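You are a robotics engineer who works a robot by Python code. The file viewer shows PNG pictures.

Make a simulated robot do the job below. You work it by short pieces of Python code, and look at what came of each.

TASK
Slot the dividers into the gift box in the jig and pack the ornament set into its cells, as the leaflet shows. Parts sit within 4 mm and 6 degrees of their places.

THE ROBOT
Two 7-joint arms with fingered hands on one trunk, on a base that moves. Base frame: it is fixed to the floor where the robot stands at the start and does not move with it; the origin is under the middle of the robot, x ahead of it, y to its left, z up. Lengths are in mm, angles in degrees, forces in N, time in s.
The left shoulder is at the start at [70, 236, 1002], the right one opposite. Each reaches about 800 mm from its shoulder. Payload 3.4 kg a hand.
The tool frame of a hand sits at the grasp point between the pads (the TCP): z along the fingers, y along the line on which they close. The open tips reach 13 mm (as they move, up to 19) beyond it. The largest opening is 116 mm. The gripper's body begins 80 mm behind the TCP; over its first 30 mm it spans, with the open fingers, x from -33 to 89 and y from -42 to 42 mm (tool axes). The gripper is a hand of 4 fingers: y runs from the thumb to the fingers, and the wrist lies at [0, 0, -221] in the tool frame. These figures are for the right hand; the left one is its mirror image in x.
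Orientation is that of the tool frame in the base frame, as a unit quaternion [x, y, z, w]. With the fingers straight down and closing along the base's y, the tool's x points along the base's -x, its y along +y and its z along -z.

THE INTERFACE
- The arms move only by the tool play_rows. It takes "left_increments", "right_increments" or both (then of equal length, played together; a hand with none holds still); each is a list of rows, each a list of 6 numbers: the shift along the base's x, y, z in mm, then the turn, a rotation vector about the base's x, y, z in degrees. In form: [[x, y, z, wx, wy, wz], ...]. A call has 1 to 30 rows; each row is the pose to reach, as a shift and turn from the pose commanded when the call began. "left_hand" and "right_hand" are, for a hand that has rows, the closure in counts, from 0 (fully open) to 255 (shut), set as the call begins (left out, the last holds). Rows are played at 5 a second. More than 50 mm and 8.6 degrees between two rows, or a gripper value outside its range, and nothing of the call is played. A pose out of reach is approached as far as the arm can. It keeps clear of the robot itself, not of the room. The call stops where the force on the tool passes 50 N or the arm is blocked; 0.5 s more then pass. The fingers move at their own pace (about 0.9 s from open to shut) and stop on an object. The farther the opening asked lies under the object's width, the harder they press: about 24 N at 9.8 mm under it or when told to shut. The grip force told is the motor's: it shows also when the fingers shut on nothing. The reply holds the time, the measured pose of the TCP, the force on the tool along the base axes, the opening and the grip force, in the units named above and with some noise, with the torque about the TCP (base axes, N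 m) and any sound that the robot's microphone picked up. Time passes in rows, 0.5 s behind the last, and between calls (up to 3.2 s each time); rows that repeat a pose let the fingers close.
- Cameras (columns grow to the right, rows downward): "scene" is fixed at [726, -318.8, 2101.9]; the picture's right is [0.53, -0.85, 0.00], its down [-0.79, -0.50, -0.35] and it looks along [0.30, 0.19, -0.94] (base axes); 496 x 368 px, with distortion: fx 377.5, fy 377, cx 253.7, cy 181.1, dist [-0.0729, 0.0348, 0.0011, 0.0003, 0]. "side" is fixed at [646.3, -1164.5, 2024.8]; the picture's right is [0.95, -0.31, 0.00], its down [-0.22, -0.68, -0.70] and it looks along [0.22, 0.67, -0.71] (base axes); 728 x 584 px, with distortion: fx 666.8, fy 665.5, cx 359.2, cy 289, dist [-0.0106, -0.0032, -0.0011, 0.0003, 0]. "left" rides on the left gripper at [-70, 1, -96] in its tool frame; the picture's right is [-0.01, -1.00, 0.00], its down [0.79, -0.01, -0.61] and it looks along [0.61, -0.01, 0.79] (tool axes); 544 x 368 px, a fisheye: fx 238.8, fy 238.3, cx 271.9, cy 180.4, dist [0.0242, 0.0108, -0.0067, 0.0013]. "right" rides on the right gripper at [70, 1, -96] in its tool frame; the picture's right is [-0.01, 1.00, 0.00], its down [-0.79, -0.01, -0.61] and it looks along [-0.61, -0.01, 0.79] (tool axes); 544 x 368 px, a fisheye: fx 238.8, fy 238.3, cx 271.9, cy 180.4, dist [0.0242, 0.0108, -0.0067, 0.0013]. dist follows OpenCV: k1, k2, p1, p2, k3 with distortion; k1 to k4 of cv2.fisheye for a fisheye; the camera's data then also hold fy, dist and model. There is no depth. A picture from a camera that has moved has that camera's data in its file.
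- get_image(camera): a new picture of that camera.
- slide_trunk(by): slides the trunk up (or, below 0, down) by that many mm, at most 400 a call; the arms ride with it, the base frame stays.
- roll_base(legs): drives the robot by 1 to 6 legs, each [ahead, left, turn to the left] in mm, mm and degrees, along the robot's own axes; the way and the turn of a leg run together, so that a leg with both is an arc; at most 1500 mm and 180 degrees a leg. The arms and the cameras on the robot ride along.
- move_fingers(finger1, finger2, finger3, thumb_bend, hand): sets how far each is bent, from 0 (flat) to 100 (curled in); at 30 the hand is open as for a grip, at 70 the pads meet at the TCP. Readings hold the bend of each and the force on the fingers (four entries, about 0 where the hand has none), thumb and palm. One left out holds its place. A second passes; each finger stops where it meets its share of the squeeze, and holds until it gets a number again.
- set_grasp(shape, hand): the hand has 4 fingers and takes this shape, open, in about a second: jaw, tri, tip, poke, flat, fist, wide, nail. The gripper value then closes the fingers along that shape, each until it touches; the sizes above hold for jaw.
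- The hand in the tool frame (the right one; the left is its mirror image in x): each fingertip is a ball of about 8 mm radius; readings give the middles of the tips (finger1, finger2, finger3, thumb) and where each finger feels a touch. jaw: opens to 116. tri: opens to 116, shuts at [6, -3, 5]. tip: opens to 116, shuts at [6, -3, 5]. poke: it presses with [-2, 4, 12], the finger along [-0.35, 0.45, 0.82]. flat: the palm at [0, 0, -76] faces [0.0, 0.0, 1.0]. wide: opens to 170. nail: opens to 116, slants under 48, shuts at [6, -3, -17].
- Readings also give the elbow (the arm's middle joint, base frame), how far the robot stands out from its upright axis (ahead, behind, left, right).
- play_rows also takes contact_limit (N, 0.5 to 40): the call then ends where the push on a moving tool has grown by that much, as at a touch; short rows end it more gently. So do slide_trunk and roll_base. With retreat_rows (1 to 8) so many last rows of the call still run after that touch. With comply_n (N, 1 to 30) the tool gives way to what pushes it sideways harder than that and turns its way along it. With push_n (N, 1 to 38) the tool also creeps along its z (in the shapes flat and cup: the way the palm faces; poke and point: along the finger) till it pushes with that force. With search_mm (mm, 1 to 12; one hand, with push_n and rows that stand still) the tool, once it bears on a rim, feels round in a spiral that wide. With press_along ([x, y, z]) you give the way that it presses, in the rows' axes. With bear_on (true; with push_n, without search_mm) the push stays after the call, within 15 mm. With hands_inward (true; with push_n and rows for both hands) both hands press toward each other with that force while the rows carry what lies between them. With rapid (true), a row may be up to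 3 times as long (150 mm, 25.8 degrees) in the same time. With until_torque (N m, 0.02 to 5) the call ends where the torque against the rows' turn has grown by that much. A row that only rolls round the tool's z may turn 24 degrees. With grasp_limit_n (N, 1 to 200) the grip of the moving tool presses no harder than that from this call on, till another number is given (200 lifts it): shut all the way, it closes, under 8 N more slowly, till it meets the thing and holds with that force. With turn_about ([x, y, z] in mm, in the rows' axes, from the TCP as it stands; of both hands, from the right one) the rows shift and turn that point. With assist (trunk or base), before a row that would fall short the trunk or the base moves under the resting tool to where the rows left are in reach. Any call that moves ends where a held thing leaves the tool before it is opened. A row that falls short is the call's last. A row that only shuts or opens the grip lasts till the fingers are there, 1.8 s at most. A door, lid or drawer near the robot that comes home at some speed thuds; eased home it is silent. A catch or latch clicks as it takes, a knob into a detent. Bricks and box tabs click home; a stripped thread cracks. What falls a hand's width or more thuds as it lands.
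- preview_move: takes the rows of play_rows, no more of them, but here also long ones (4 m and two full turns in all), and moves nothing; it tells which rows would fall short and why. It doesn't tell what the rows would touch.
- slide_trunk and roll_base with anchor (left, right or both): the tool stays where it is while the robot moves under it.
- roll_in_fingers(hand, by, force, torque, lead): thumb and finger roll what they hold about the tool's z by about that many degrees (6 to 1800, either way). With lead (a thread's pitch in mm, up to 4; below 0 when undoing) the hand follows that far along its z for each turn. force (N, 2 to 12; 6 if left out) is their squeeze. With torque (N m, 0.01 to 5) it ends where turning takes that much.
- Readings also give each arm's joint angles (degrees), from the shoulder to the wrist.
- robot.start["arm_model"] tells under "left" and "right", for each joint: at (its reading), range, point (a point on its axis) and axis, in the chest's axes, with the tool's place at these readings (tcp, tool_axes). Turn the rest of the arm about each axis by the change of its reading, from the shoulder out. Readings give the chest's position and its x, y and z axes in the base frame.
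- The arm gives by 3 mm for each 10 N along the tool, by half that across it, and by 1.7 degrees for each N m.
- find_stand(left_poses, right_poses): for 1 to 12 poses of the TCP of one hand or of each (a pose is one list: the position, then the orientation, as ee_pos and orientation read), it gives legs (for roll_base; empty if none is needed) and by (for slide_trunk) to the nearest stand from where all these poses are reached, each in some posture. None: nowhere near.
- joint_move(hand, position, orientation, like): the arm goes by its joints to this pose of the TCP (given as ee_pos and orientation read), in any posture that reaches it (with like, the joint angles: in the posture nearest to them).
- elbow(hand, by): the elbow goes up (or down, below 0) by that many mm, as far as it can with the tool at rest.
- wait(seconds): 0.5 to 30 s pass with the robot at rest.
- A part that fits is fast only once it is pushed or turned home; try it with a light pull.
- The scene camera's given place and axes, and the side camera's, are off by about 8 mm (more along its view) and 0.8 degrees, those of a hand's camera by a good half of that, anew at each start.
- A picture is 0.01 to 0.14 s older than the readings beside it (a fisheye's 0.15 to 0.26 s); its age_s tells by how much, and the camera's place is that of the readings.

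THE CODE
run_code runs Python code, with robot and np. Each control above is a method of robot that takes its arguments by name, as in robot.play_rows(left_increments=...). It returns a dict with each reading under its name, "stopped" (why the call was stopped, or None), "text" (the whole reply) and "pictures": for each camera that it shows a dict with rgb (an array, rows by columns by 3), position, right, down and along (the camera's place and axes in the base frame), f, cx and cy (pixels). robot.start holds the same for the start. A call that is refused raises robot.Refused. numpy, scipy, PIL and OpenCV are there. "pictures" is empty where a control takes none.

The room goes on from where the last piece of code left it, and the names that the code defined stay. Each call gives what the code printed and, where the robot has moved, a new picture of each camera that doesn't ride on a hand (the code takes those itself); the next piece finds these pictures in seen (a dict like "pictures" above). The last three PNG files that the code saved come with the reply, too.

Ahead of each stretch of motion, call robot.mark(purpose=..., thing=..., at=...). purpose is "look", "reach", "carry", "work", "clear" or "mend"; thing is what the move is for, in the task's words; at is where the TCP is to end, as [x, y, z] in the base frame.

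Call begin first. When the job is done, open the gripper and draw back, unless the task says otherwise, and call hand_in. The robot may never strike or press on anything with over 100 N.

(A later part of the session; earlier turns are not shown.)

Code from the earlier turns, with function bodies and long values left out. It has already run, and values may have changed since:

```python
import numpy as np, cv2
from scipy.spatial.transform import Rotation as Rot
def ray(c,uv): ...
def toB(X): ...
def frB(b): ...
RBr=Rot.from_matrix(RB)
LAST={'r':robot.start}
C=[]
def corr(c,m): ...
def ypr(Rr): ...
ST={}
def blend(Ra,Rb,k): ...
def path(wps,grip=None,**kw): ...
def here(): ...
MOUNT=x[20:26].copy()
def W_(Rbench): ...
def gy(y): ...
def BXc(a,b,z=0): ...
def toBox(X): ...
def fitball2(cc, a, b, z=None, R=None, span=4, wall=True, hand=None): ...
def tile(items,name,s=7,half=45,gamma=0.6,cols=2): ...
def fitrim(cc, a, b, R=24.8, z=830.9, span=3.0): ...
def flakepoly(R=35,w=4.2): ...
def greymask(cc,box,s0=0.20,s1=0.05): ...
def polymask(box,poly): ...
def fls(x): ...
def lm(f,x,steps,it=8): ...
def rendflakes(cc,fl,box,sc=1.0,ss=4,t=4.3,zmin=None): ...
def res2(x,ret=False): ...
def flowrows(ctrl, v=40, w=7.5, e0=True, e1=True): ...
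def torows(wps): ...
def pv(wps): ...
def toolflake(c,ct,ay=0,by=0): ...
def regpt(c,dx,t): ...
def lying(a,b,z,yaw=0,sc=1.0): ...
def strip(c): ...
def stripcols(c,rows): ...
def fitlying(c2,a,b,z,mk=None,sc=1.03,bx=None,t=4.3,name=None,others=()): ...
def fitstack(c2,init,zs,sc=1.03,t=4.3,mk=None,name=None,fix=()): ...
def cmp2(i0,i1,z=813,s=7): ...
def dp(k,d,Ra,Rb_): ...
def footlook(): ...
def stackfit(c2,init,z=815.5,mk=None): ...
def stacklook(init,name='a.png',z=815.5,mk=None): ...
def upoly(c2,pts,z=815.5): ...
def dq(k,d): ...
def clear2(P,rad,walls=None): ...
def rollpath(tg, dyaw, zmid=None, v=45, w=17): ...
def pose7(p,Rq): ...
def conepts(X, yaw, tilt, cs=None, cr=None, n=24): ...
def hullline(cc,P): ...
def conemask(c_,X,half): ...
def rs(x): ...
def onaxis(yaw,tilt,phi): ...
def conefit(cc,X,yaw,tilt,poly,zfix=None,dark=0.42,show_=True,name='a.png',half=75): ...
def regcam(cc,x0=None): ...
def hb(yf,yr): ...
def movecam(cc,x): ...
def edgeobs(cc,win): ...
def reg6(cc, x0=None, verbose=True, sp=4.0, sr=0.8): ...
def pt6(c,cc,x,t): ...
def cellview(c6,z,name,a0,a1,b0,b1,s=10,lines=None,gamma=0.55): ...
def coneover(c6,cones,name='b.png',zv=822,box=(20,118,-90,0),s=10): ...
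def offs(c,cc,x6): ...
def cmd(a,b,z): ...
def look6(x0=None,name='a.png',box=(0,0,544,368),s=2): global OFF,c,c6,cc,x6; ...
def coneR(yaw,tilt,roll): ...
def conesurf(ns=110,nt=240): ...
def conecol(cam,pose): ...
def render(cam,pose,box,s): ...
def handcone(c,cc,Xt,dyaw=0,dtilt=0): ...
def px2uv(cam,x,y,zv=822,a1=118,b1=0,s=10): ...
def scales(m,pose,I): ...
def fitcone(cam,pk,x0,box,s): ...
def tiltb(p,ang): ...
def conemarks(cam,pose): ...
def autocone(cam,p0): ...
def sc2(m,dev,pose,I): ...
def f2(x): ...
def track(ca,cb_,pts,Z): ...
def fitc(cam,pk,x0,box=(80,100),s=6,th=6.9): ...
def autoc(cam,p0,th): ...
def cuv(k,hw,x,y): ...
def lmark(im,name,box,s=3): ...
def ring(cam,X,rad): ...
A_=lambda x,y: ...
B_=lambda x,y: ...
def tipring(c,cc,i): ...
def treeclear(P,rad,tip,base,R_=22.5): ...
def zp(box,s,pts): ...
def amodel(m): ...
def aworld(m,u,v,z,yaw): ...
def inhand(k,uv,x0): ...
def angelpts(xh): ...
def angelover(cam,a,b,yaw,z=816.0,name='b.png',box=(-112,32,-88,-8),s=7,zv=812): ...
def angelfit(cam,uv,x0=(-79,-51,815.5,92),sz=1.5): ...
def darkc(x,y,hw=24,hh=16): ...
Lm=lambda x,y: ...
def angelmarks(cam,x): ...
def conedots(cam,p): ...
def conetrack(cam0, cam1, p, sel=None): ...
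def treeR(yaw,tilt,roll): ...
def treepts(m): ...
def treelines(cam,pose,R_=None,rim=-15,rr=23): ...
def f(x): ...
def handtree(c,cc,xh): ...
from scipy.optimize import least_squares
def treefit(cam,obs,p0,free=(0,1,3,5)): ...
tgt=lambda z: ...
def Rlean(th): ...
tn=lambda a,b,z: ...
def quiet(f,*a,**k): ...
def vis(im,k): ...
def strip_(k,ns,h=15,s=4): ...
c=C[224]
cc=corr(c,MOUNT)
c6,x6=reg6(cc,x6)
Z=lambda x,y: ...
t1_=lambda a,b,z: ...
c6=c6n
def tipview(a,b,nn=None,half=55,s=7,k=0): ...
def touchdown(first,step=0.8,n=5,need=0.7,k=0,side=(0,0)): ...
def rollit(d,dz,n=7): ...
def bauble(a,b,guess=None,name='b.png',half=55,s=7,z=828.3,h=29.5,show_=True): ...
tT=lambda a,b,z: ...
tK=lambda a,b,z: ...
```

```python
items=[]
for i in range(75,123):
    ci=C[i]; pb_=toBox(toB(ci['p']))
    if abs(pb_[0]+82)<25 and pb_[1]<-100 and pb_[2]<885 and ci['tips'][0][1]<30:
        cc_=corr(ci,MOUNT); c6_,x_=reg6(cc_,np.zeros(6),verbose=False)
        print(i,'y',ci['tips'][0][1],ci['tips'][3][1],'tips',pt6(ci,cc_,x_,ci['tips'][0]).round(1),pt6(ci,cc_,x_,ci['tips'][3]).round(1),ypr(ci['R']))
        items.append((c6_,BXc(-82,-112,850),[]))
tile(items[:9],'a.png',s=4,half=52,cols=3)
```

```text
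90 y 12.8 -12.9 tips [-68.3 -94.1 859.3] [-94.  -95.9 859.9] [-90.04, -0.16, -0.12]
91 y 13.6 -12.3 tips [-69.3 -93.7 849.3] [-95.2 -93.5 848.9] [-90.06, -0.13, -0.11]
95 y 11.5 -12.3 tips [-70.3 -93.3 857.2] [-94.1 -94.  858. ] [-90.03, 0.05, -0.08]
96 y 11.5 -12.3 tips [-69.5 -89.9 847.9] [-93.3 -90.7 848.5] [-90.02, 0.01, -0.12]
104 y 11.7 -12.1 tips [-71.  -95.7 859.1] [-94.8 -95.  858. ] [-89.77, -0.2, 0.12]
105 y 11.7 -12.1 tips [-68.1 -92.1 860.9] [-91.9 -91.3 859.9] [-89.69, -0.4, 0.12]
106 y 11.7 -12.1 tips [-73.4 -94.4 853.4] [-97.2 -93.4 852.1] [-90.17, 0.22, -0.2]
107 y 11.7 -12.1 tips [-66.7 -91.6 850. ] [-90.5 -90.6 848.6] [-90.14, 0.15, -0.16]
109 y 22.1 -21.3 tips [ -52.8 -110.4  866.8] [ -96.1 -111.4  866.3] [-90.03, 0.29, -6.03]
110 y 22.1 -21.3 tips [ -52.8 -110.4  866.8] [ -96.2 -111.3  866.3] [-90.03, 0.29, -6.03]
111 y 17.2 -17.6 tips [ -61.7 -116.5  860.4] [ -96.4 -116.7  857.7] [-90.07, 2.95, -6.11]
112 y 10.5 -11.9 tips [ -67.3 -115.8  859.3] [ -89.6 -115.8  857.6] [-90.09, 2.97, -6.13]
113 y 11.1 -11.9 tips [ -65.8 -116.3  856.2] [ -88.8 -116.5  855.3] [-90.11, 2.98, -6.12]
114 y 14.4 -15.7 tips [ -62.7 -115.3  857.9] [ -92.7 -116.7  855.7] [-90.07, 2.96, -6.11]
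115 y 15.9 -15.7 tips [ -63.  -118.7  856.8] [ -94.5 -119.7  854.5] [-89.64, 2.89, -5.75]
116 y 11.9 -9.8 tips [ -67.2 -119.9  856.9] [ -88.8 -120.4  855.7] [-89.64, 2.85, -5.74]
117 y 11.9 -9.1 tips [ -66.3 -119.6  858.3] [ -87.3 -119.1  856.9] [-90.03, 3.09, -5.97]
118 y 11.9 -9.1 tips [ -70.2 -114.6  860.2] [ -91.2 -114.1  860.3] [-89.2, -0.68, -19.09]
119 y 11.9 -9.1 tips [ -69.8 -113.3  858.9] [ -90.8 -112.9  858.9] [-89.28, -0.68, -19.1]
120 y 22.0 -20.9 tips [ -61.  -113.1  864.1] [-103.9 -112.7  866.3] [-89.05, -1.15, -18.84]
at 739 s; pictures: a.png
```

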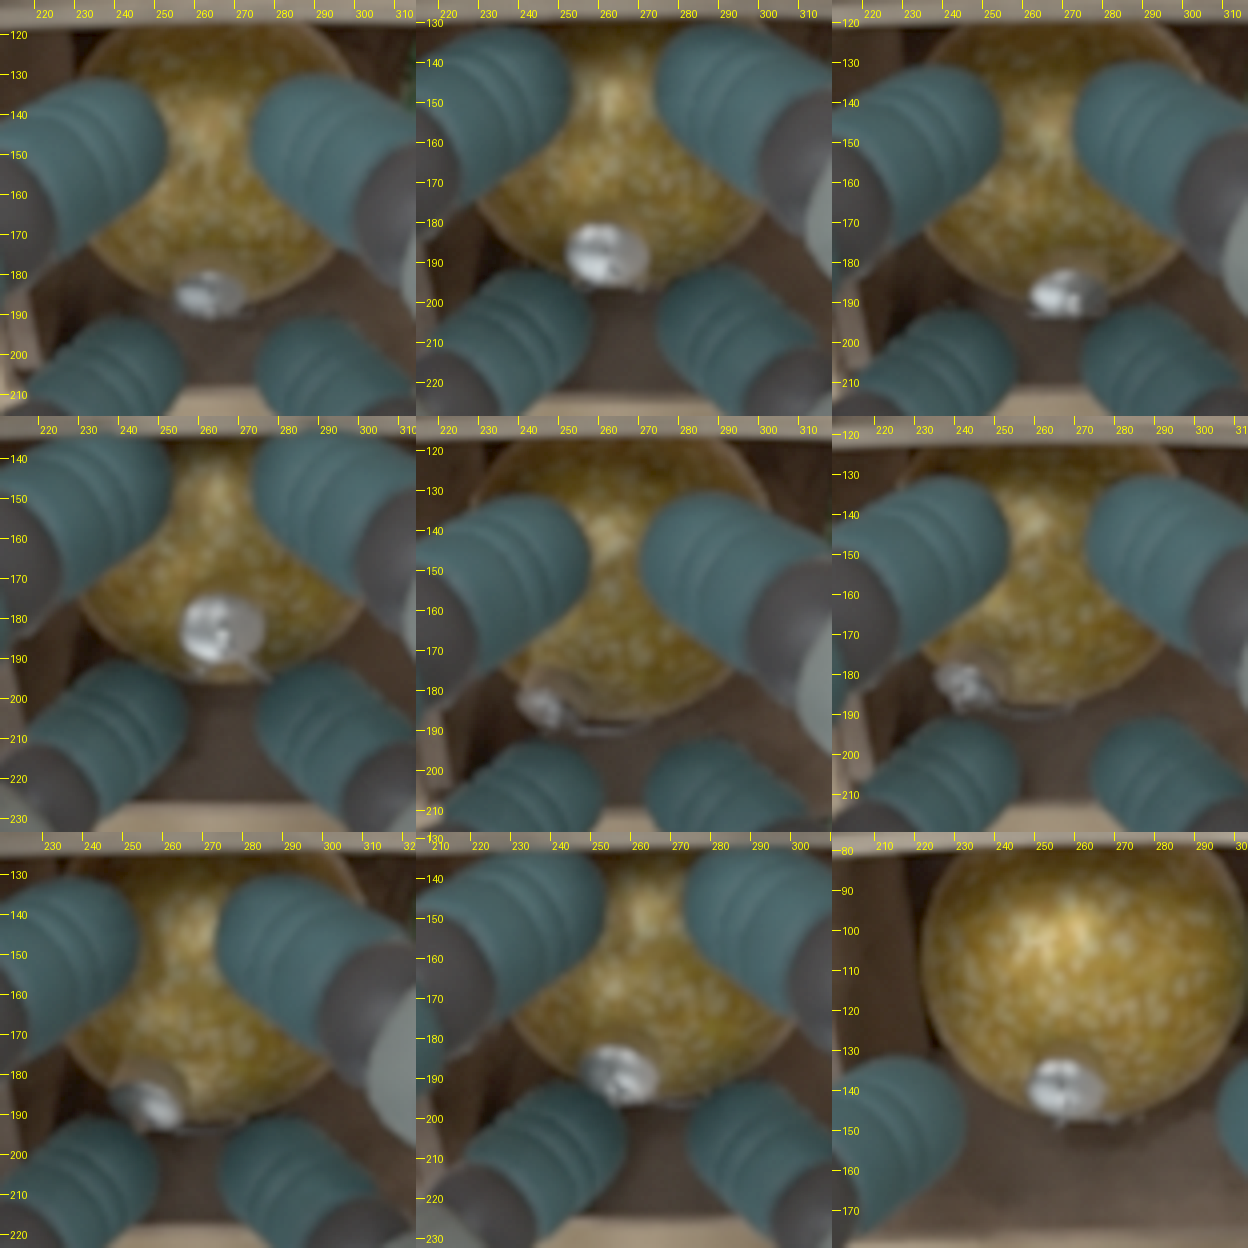

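```python
RK1=Rot.from_euler('x',-8,degrees=True)*Rlean(-2.5); oK=np.array([18.5,0,4.7]); R1=W_(RK1); R0=ST['cR']; p0=here()
OK_=np.array([-0.3,2.7,-1.6]); tK=lambda a,b,z: BXc(*(np.array([a,b,z])-OK_))-RK1.apply(oK)
robot.mark(purpose='mend',thing='gold bauble',at=[float(v) for v in frB(tK(78,112.6,857.3))])
r=path([(p0+[0,0,z],R0) for z in (0.8,1.8,4.5)],quiet=True)
wps=flowrows([(tK(70,112.6,874),blend(R0,R1,0.7)),(tK(78,112.6,873),R1),(tK(78,112.6,861.5),R1)],v=7,w=3)
for p_,Rw in wps: print(np.round((RBr.inv()*Rw).apply(oK)+toBox(p_)+OK_).tolist(),end=' ')
r=path(wps,grip=gy(17))
```

```text
[61.0, 112.0, 873.0] [67.0, 113.0, 874.0] [74.0, 113.0, 874.0] [77.0, 113.0, 868.0] [78.0, 113.0, 864.0] [78.0, 113.0, 862.0] t 741.8 stop None | est [995.  132.8 871.2] [-89.89, 2.41, -8.21] meas [995.2 132.8 871.6] F [-0.4  0.2 -0.8] M [-0.01, -0.02, -0.01] gap 18.0 grip 0.1 ff [0.1, 0.1, 0.0, 0.0, 0.0, 0.0]
   tips [[18.9, 16.2, 4.4], [-19.5, 16.5, 4.8], [-19.0, -15.8, 3.8], [17.4, -17.3, 5.0]] q [72.1, 36.8, -68.2, 66.6, 67.7, -101.1, 71.8] chest 1141.5 base [387.2 -71.9] 46.0
at 742 s; pictures: scene, side
```

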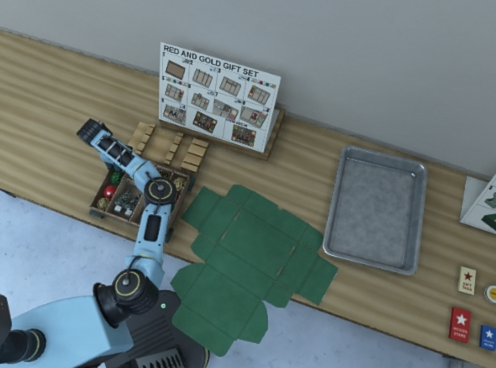

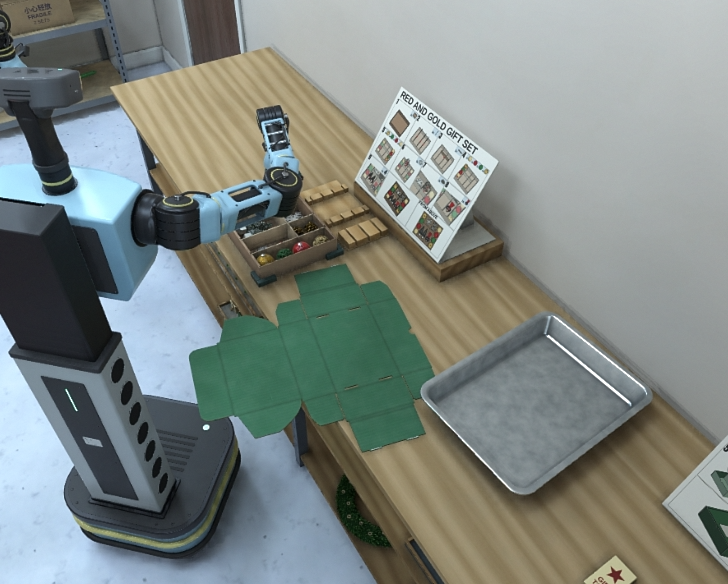

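```python
look6(); Xg,ng=bauble(78,113,half=60,s=6.5); print('mid',pt6(c,cc,x6,(c['tips'][0]+c['tips'][3])/2))
```

```text
shot 241
   reg6 [-0.88, 4.94, 0.37, -0.67, -0.35, 0.72] {'a-108': (41, 0.3), 'a28': (38, -0.4), 'a108': (39, 0.0), 'b-14': (3, -0.1), 'b81': (33, -0.3), 'b142': (22, 0.6)} rms 0.36
tcp [ 79.1  96.3 872.6] OFF [0.9 4.  1.9]
tips [[95.3, 114.6, 866.1], [96.1, 76.6, 871.7], [63.8, 76.6, 871.1], [61.9, 112.3, 864.2]]
   rim: in box [ 77.4 113. ] R 25.3 inliers 51 of 55
   cap tilt toward u -0.7, toward v -1.8
   cap at [ 77.  112.1 857.8] px [260.1 139.7] upright at [ 77.7 113.8]
mid [ 78.6 113.5 865.1]
at 742 s; pictures: a.png, b.png
```

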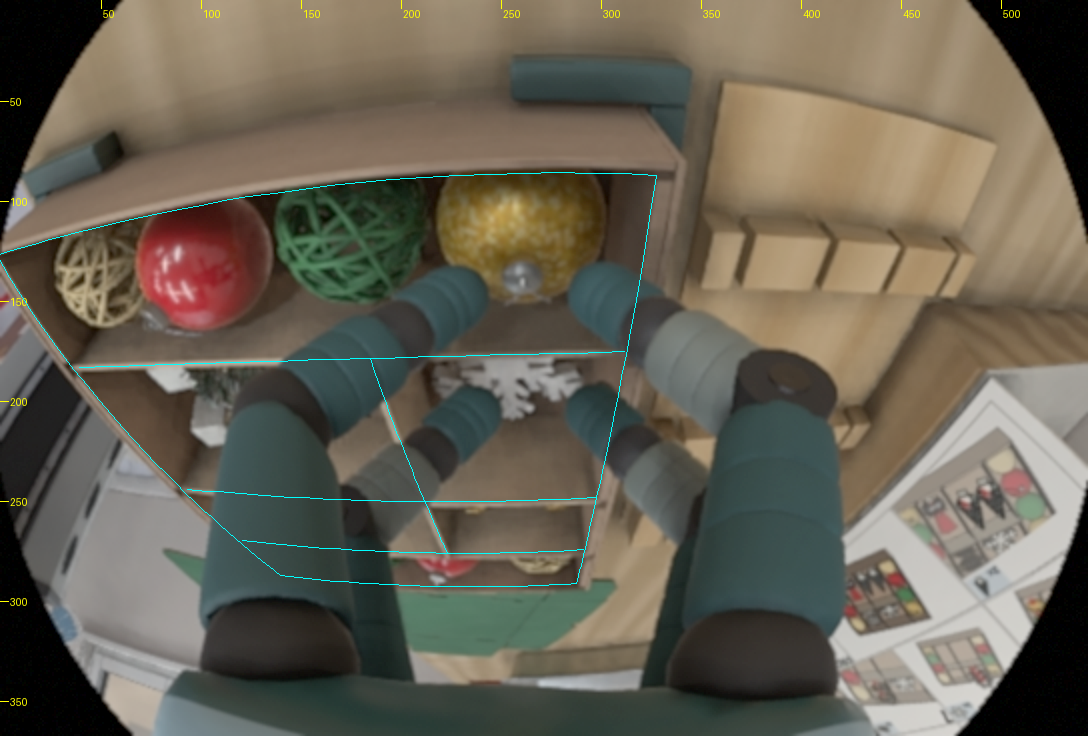

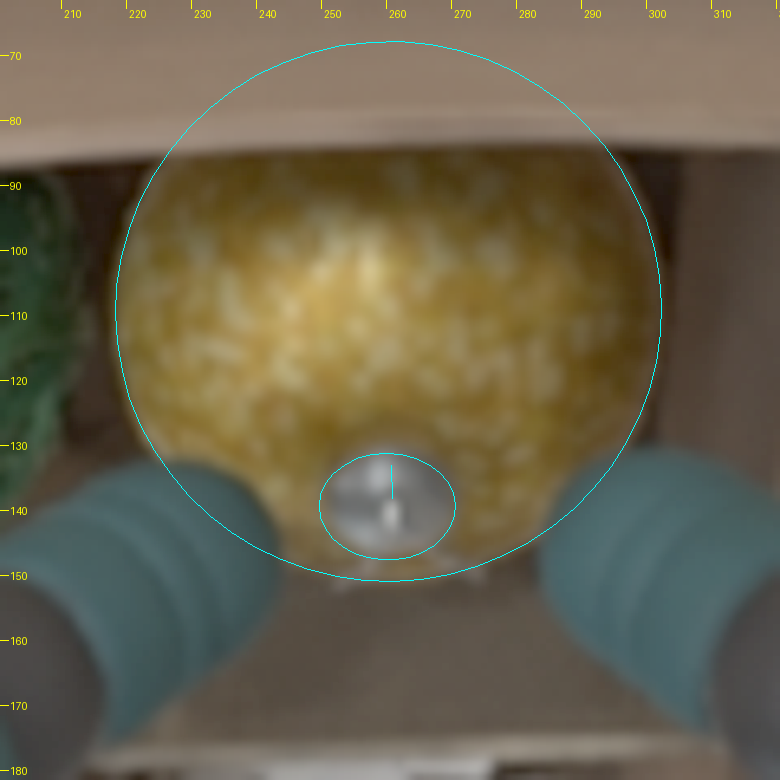

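```python
def ballintool(ci,c6_,a,b,R=25.0):
    cc_=corr(ci,MOUNT); X,e=quiet(fitrim,c6_,a,b,z=828.3); d=ray(cc_,e); d/=np.linalg.norm(d,axis=1)[:,None]; cp=np.array(cc_['position'])
    s=least_squares(lambda x:np.linalg.norm(np.cross(d,x-cp),axis=1)-R,frB(X),loss='cauchy',f_scale=0.3)
    return s.x,int((np.abs(s.fun)<0.5).sum())
for i,(a,b) in ((115,(-80,-114)),(116,(-80,-114)),(119,(-81,-111)),(228,(82,107.5)),(229,(80,112)),(238,(83,108)),(240,(78,113)),(241,(77.4,113))):
    ci=C[i]; c6_,x_=reg6(corr(ci,MOUNT),np.zeros(6),verbose=False)
    try:
        Xw,n_=ballintool(ci,c6_,a,b); f_=lambda t: toB(ci['p']+ci['R'].apply(t)-Xw).round(1)
        print(i,n_,'tip1-ball',f_(ci['tips'][0]),'mid-ball',f_((ci['tips'][0]+ci['tips'][3])/2),'dist',np.linalg.norm(f_((ci['tips'][0]+ci['tips'][3])/2)).round(1))
    except Exception as e_: print(i,e_)
```

```text
115 53 tip1-ball [13.6 -6.9 29.3] mid-ball [-2.2 -7.4 28.2] dist 29.2
116 60 tip1-ball [ 9.5 -8.  29.4] mid-ball [-1.4 -8.3 28.8] dist 30.0
119 38 tip1-ball [11.2 -1.3 30. ] mid-ball [ 0.7 -1.1 30. ] dist 30.0
228 81 tip1-ball [ 5.6 -8.3 38.1] mid-ball [-46.9  -7.5  44.6] dist 65.2
229 59 tip1-ball [ 2.9 -2.4 34.6] mid-ball [-49.6  -1.7  40.9] dist 64.3
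238 75 tip1-ball [ 6.2 -8.3 38.9] mid-ball [-13.5  -8.2  40.3] dist 43.3
240 46 tip1-ball [-0.8 -0.9 38.4] mid-ball [-20.5  -1.1  39.6] dist 44.6
241 51 tip1-ball [18.2  0.1 36.3] mid-ball [ 1.4 -0.8 35.4] dist 35.4
at 742 s; pictures: none, as the robot has not moved
```

```python
p0=here(); d=np.array([-1.2,0,-5.8])
r=path([(p0+d*f,ST['cR']) for f in ([0.8,0.8,0.45],[1,1,0.85],[1,1,1])])
```

```text
t 742.6 stop None | est [994.2 133.5 864.1] [-89.88, 2.4, -8.2] meas [994.5 133.8 863.7] F [ 0.9 -0.2  0.1] M [-0.02, -0.03, -0.01] gap 18.0 grip 0.0 ff [0.0, 0.0, 0.1, 0.1, 0.0, 0.0]
   tips [[18.9, 16.2, 4.4], [-19.5, 16.5, 4.8], [-19.0, -15.8, 3.8], [17.4, -17.3, 5.0]] q [71.3, 36.8, -68.3, 66.7, 67.4, -100.3, 71.9] chest 1141.5 base [387.2 -71.9] 46.0
at 743 s; pictures: scene, side
```

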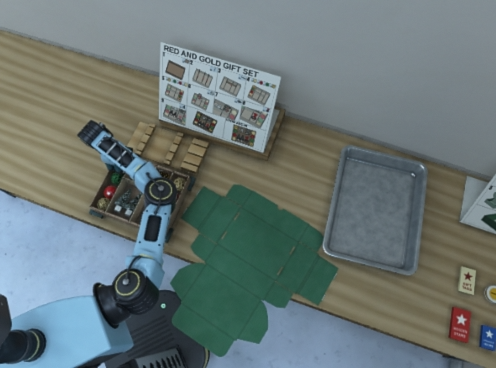

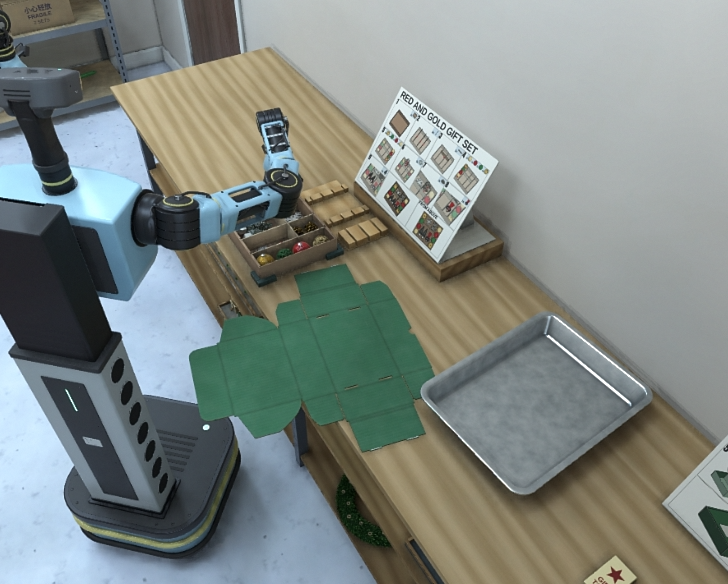

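```python
def pinchinfo(a,b):
    look6(); Xg,ng=bauble(a,b,half=60,s=6.5); Xw,n_=ballintool(c,c6,a,b); m_=toB(c['p']+c['R'].apply((c['tips'][0]+c['tips'][3])/2)-Xw)
    print('mid-ball',m_.round(1),'cap-ball',(ng*29.5).round(1),n_,LAST['r'].get('right_touch')); return Xg,ng,Xw
Xg,ng,Xw=pinchinfo(77.6,113)
```

```text
shot 242
   reg6 [-1.5, 3.03, -0.39, -0.43, -0.1, 0.47] {'a-108': (40, 0.3), 'a28': (32, -0.2), 'a108': (43, -0.0), 'b-14': (3, -0.2), 'b81': (31, -0.1), 'b142': (19, 0.4)} rms 0.41
tcp [ 77.   95.4 864.4] OFF [-0.3  2.8 -0.2]
tips [[93.2, 113.7, 857.9], [93.9, 75.7, 863.3], [61.5, 75.8, 862.8], [59.7, 111.6, 856.1]]
   rim: in box [ 77.7 113.1] R 25.2 inliers 40 of 40
   cap tilt toward u -0.6, toward v -1.3
   cap at [ 77.3 112.4 857.8] px [265.4 147.8] upright at [ 77.9 113.7]
mid-ball [-1.2 -1.2 27.7] cap-ball [-0.3 -0.7 29.5] 39 None
at 743 s; pictures: a.png, b.png
```

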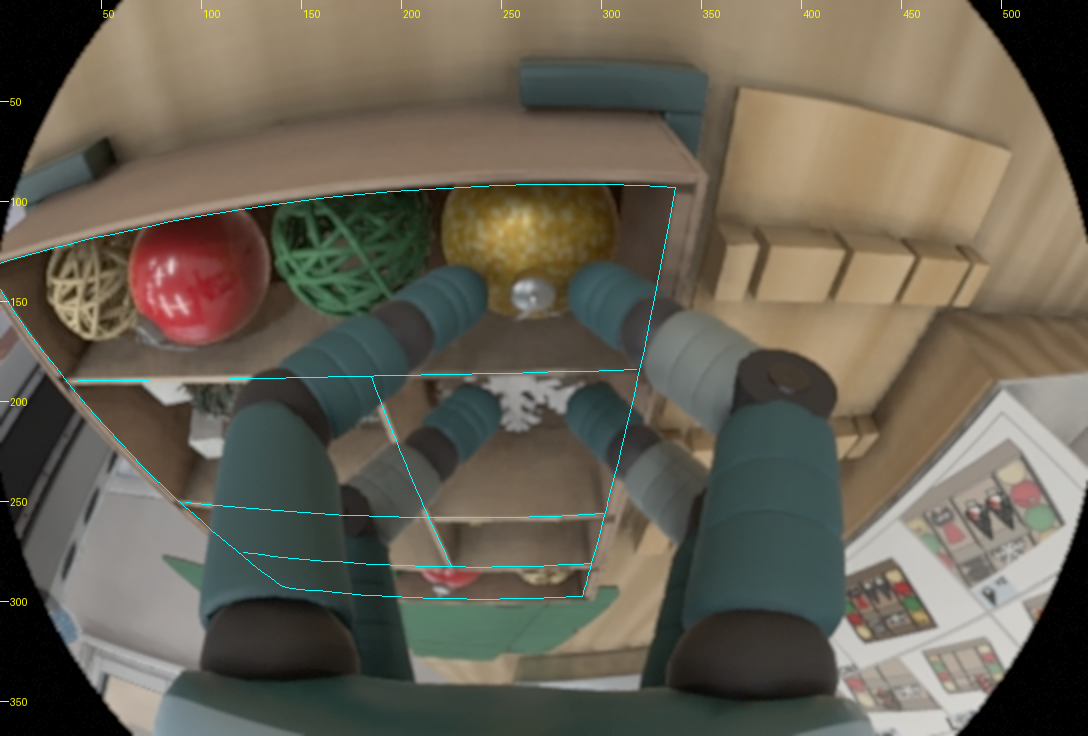

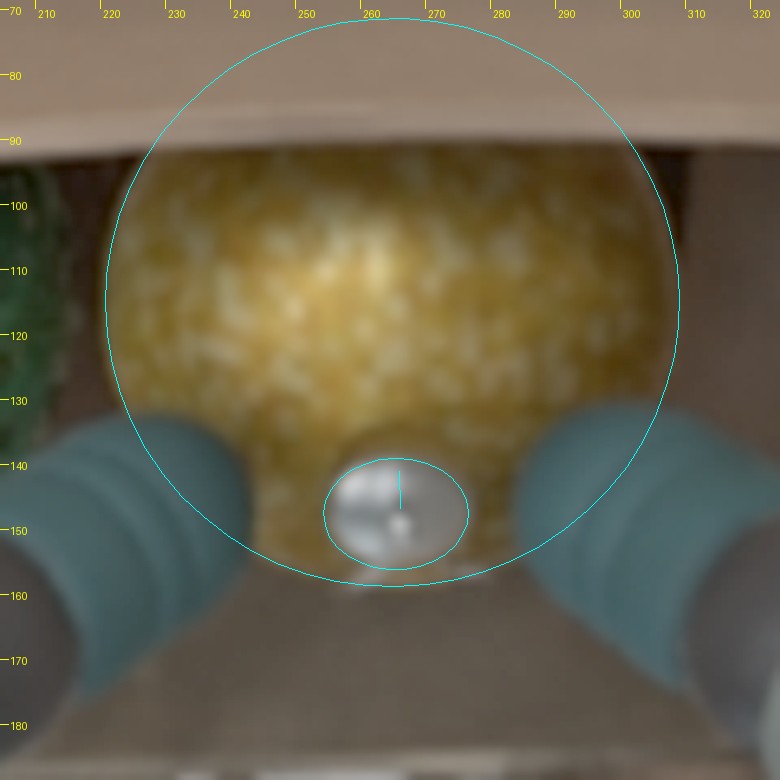

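```python
p0=here(); d=np.array([0.3,0.2,0.7])
r=path([(p0+d,ST['cR'])]*4,grip=255,grasp_limit_n=5)
```

```text
t 744.2 stop None | est [993.8 133.8 865.5] [-89.89, 2.45, -8.17] meas [993.6 134.  865.3] F [0.2 1.2 2.8] M [0.11, 0.05, 0.04] gap 5.2 grip 5.0 ff [3.7, 0.1, 0.0, 0.1, 5.2, 0.0]
   tips [[18.7, 12.6, 3.7], [-19.4, 4.7, 4.2], [-19.8, -6.6, 4.3], [17.5, -9.6, 3.3]] q [71.5, 36.6, -68.2, 66.3, 67.4, -100.3, 71.6] chest 1141.5 base [387.2 -71.9] 46.0
at 744 s; pictures: scene, side
```

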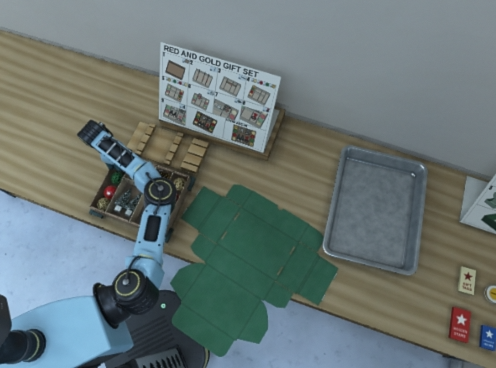

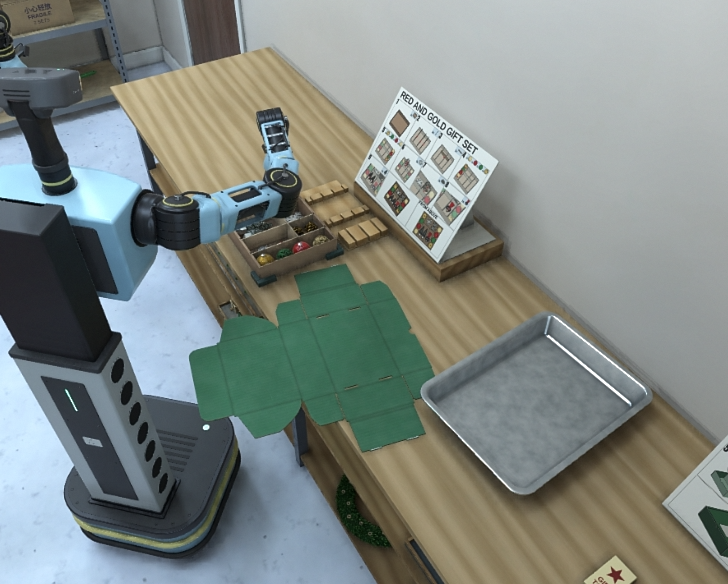

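```python
Xg,ng,Xw=pinchinfo(77.6,113)
```

```text
shot 243
   reg6 [-0.72, 3.29, -1.79, -0.41, -0.09, 0.55] {'a-108': (43, 0.3), 'a28': (33, -0.4), 'a108': (47, 0.0), 'b-14': (4, -0.2), 'b81': (27, -0.1), 'b142': (18, 0.4)} rms 0.37
tcp [ 77.4  96.  864.4] OFF [ 0.   3.1 -0.6]
tips [[90.0, 114.2, 858.5], [82.5, 76.3, 863.3], [71.2, 75.7, 862.8], [67.8, 112.7, 858.1]]
   rim: in box [ 79.5 112.5] R 25.2 inliers 28 of 28
   cap tilt toward u -2.4, toward v 1.2
   cap at [ 78.3 113.1 857.8] px [266.5 147.7] upright at [ 80.6 111.9]
mid-ball [-0.6  0.2 29. ] cap-ball [-1.2  0.6 29.5] 28 [[18.2, 9.0, 8.5], None, None, [19.8, -7.2, 10.1]]
at 744 s; pictures: a.png, b.png
```

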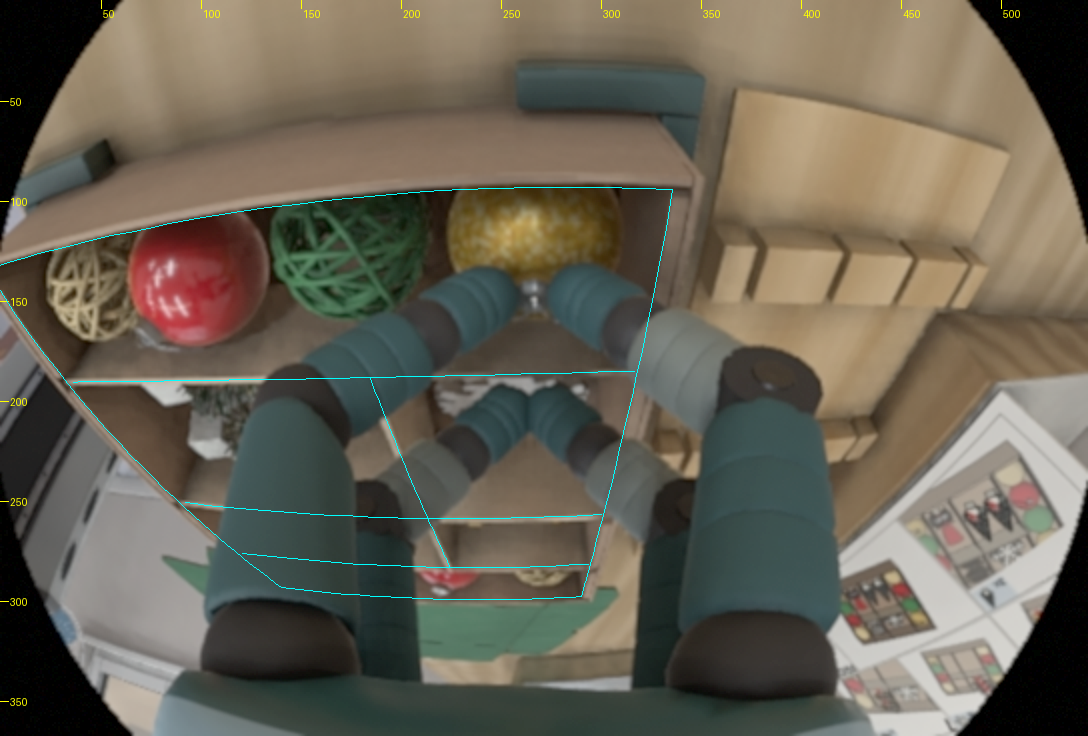

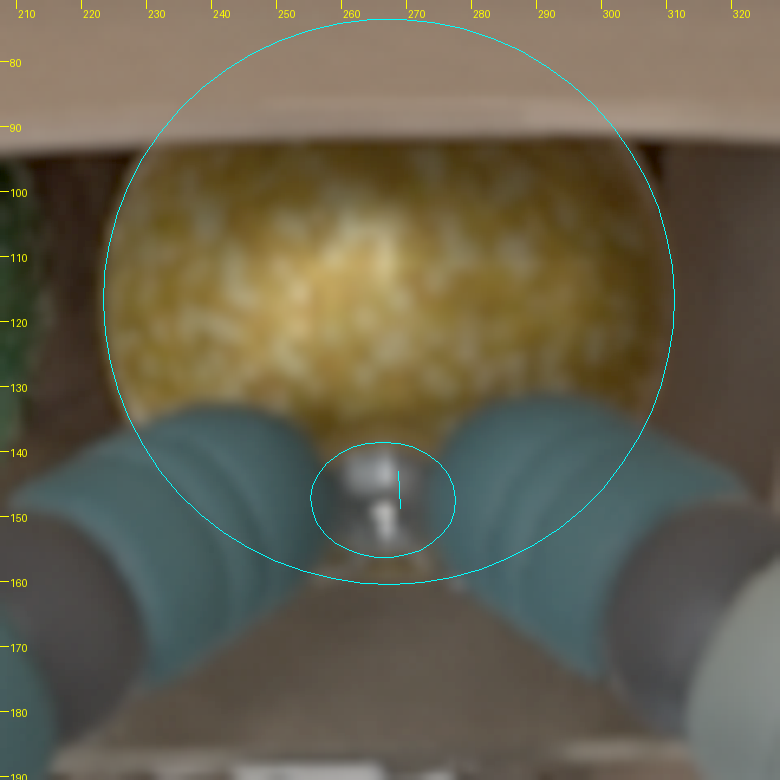

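```python
p0=here(); R0=ST['cR']; Xb=toB(Xw)+(p0-toB(ST['p']))
def about(piv,d,rv,k=1): 
    Rd_=Rot.from_rotvec(np.radians(np.array(rv,float))*k); return (piv+Rd_.apply(p0-piv)+np.array(d,float),W_(Rd_*(RBr.inv()*R0)))
r=path([about(Xb,[0,0,1.5],[0,0,0]),about(Xb,[0.2,0,3.0],[0,0,0]),about(Xb,[1.1,0,3.2],[0,1,0]),about(Xb,[2.0,0,3.2],[0,2,0])])
```

```text
t 745.6 stop None | est [997.1 133.8 868. ] [-89.65, 0.58, -8.25] meas [997.  134.  867.9] F [-0.3 -0.7  0.9] M [0.0, 0.02, -0.01] gap 3.4 grip 2.5 ff [1.9, 0.0, 0.0, 0.1, 2.0, 0.0]
   tips [[18.7, 12.6, 3.7], [-19.0, 5.5, 4.6], [-19.8, -6.6, 4.3], [17.3, -9.8, 5.8]] q [72.1, 35.8, -67.7, 63.5, 68.4, -101.1, 69.7] chest 1141.5 base [387.2 -71.9] 46.0
at 746 s; pictures: scene, side
```

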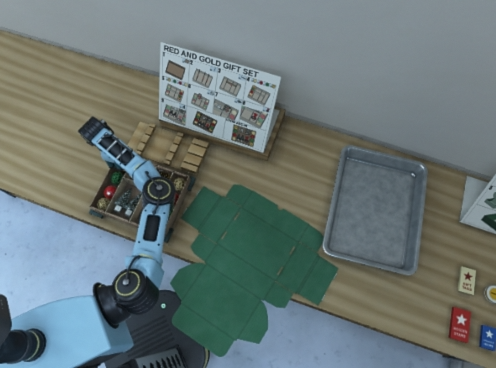

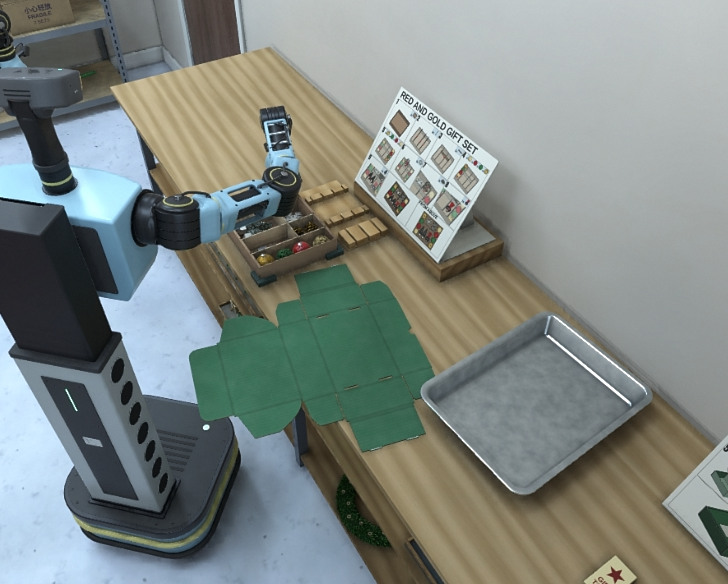

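```python
Xg,ng,Xw=pinchinfo(81.5,112.3)
Xt_=c['R'].inv().apply(Xw-c['p']); print('ball 3D',pt6(c,cc,x6,Xt_))
```

```text
shot 244
   reg6 [-2.97, 3.09, -1.43, -0.48, -0.74, 0.57] {'a-108': (45, 0.5), 'a28': (29, -0.5), 'a108': (42, 0.0), 'b-14': (5, -0.3), 'b81': (30, -0.1), 'b142': (17, 0.5)} rms 0.42
tcp [ 79.5  95.7 867.3] OFF [-1.1  2.6 -0.9]
tips [[91.9, 113.8, 861.0], [85.4, 76.3, 865.7], [73.3, 75.3, 865.9], [69.6, 111.7, 858.7]]
   rim: in box [ 81.3 109.6] R 25.7 inliers 32 of 35
   cap tilt toward u -2.2, toward v 1.6
   cap at [ 80.2 110.4 857.8] px [266.5 147.8] upright at [ 82.3 108.9]
mid-ball [-0.2  0.9 28.2] cap-ball [-1.1  0.8 29.5] 33 [[16.7, 7.0, 5.7], None, None, [17.7, -4.4, 5.1]]
ball 3D [ 81.3 111.6 831.7]
at 746 s; pictures: a.png, b.png
```

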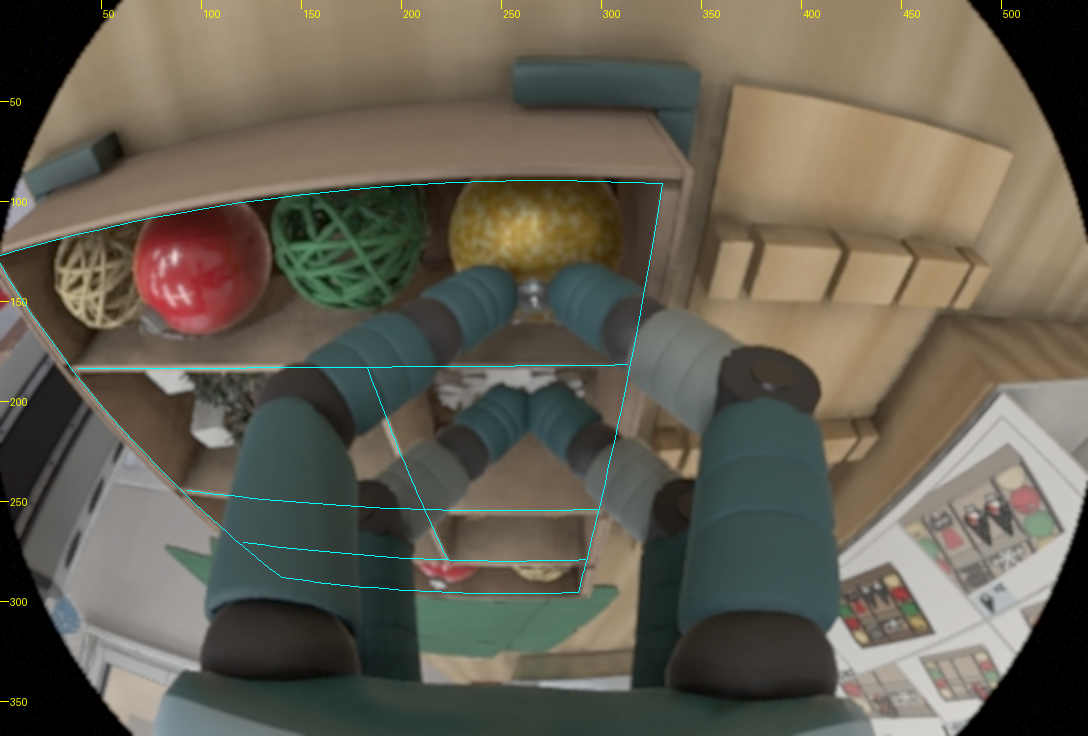

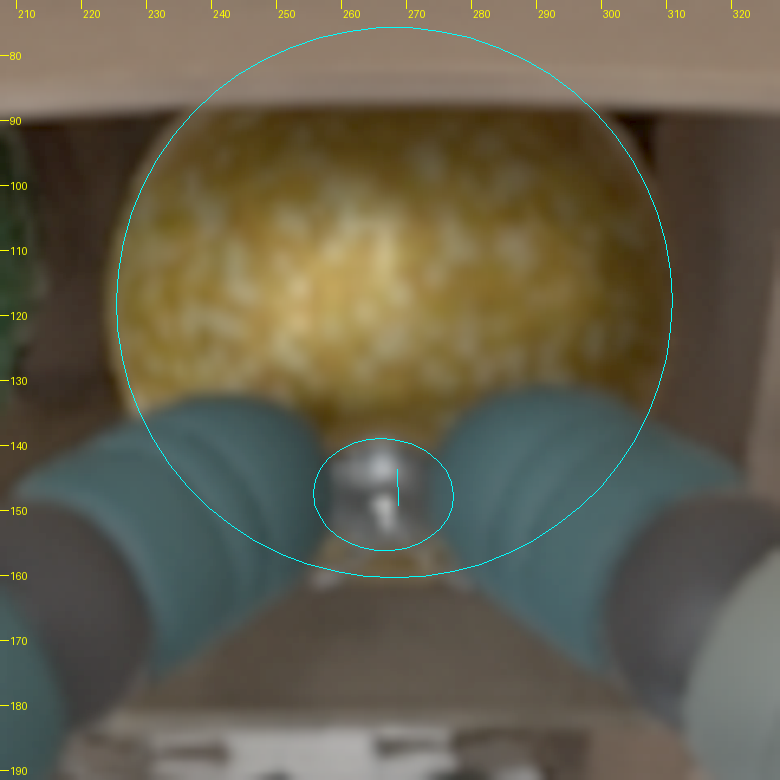

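```python
p0=here(); R0=ST['cR']; Xb=toB(Xw)+(p0-toB(ST['p']))
r=path([about(Xb,[0.1,0.8,-0.3],[0.4,0.7,0]),about(Xb,[0.1,1.4,-1.2],[0.8,1.3,0]),about(Xb,[0.1,1.4,-2.4],[0.8,1.3,0]),about(Xb,[0.1,1.4,-2.4],[0.8,1.3,0]),about(Xb,[0.1,1.4,-2.4],[0.8,1.3,0])])
```

```text
t 746.7 stop None | est [998.6 133.8 865.2] [-89.41, -0.79, -7.58] meas [998.9 133.6 865. ] F [ 0.  -0.4  0.2] M [-0.01, 0.0, -0.01] gap 3.4 grip 3.4 ff [1.8, 0.0, 0.0, 0.0, 2.0, 0.0]
   tips [[18.7, 12.6, 3.7], [-19.0, 5.5, 4.6], [-19.8, -6.6, 4.3], [17.3, -9.8, 5.8]] q [72.0, 35.4, -67.1, 61.6, 69.2, -100.7, 68.2] chest 1141.5 base [387.2 -71.9] 46.0
at 747 s; pictures: scene, side
```

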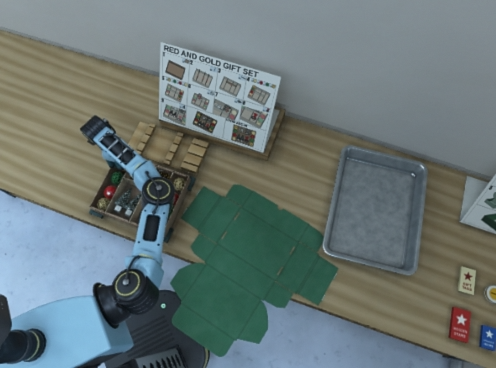

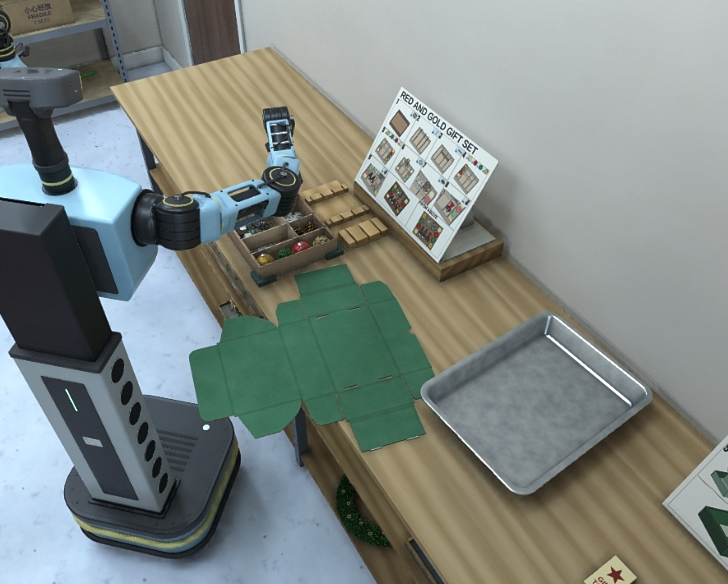

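```python
Xg,ng,Xw=pinchinfo(81.5,112.3)
Xt_=c['R'].inv().apply(Xw-c['p']); print('ball 3D',pt6(c,cc,x6,Xt_))
```

```text
shot 245
   reg6 [-2.05, 4.03, -0.51, -0.55, -0.25, 0.66] {'a-108': (46, 0.7), 'a28': (29, -0.5), 'a108': (46, -0.0), 'b-14': (5, -0.4), 'b81': (32, -0.1), 'b142': (22, 0.6)} rms 0.46
tcp [ 81.3  96.5 865.5] OFF [-0.4  2.8  0.1]
tips [[93.5, 114.8, 859.1], [87.2, 77.2, 863.6], [75.1, 76.2, 864.1], [71.1, 112.6, 857.4]]
   rim: in box [ 81.8 111.6] R 25.4 inliers 28 of 30
   cap tilt toward u -1.7, toward v -1.2
   cap at [ 80.9 111.  857.8] px [264.7 150.5] upright at [ 82.5 112.1]
mid-ball [ 0.6  0.7 28.1] cap-ball [-0.9 -0.6 29.5] 29 [[17.5, 7.0, 5.8], None, None, [17.0, -4.4, 4.8]]
ball 3D [ 81.8 112.7 830.1]
at 747 s; pictures: a.png, b.png
```

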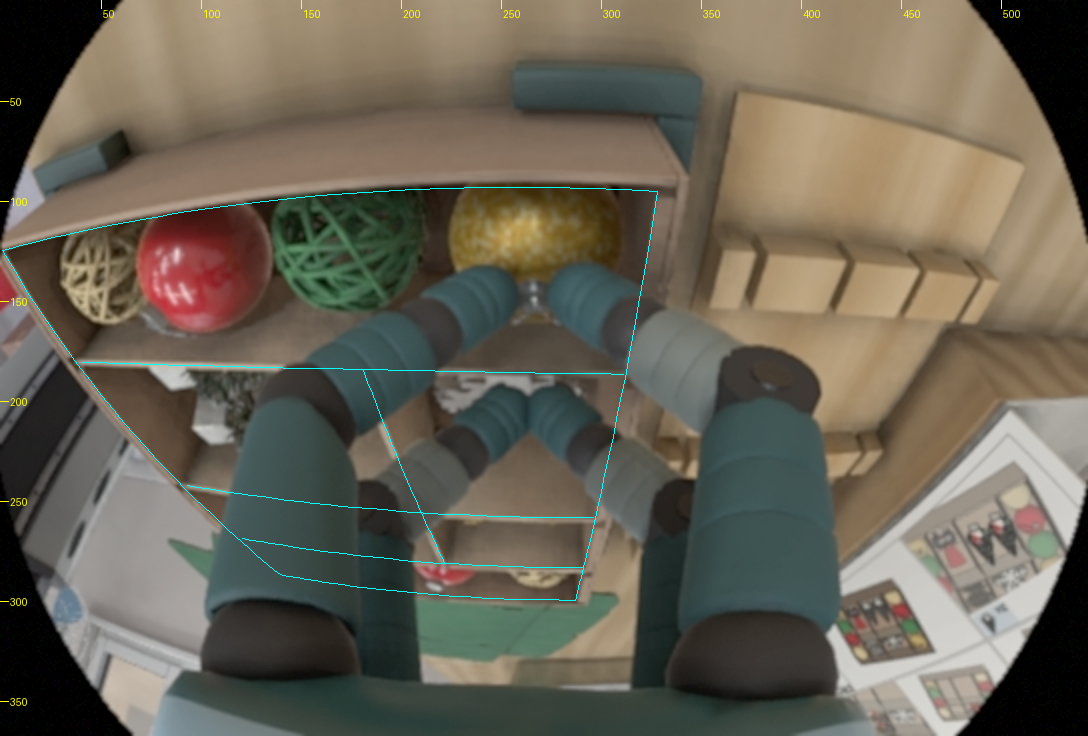

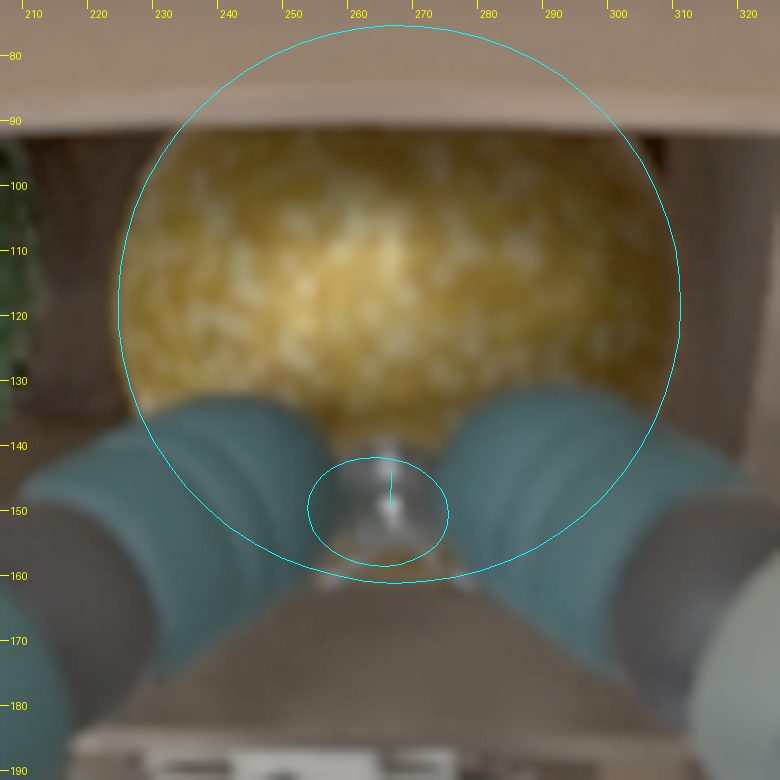

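```python
p0=here(); R0=ST['cR']
robot.mark(purpose='clear',thing='gold bauble',at=[float(v) for v in frB(p0+[0,0,16])])
r=path([(p0+[0,0,z],R0) for z in (0,0,0,1.5,5,11,16)],grip=gy(15))
```

```text
t 749.2 stop None | est [999.  133.6 881.7] [-89.4, -0.75, -7.62] meas [999.3 133.3 881.9] F [-0.8  0.2 -0.8] M [-0.01, 0.01, -0.02] gap 14.5 grip 0.0 ff [0.0, 0.0, 0.1, 0.0, 0.0, 0.1]
   tips [[19.2, 15.3, 3.7], [-19.1, 15.1, 4.8], [-19.1, -15.2, 5.4], [18.0, -15.0, 5.4]] q [73.3, 35.7, -66.4, 62.3, 69.5, -102.7, 68.3] chest 1141.5 base [387.2 -71.9] 46.0
at 749 s; pictures: scene, side
```

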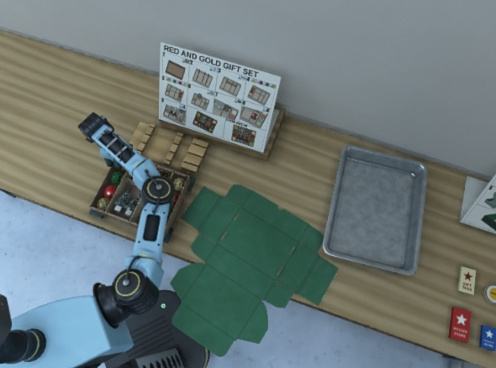

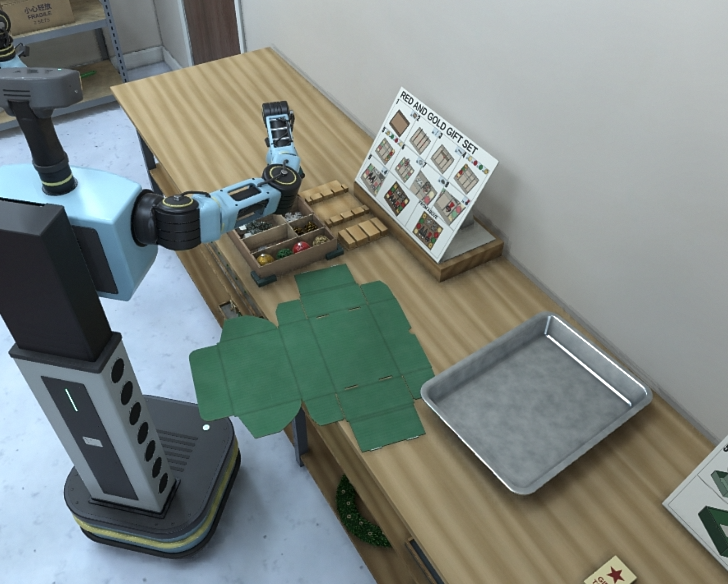

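```python
look6(); Xg,ng=bauble(81.8,112.3,half=60,s=6.5); fitrim(c6,-34,108,z=828.3); fitball2(c6,25,113,z=827.6);
```

```text
shot 246
   reg6 [-2.37, 5.06, -1.76, -0.71, -0.56, 0.73] {'a-108': (46, 0.5), 'a28': (30, -0.6), 'a108': (52, 0.0), 'b-14': (3, -0.2), 'b81': (27, -0.1), 'b142': (26, 0.6)} rms 0.44
tcp [ 82.  97. 881.] OFF [-0.1  3.6 -0.5]
tips [[96.8, 115.8, 874.5], [97.5, 77.8, 878.9], [67.2, 77.0, 878.5], [66.6, 113.7, 873.1]]
   rim: in box [ 83.4 112.2] R 25.3 inliers 40 of 47
   cap tilt toward u -1.7, toward v 0.0
   cap at [ 82.5 112.2 857.8] px [267.3 131.6] upright at [ 84.1 112.2]
   rim: in box [-34.5 108.1] R 25.1 inliers 80 of 88
   ball [941.6 154.2 827.6] R 24.4 inliers 53 of 73
   in box [ 25.  113.6] inliers 49 of 60 wanted 25 113
at 749 s; pictures: a.png, b.png
```

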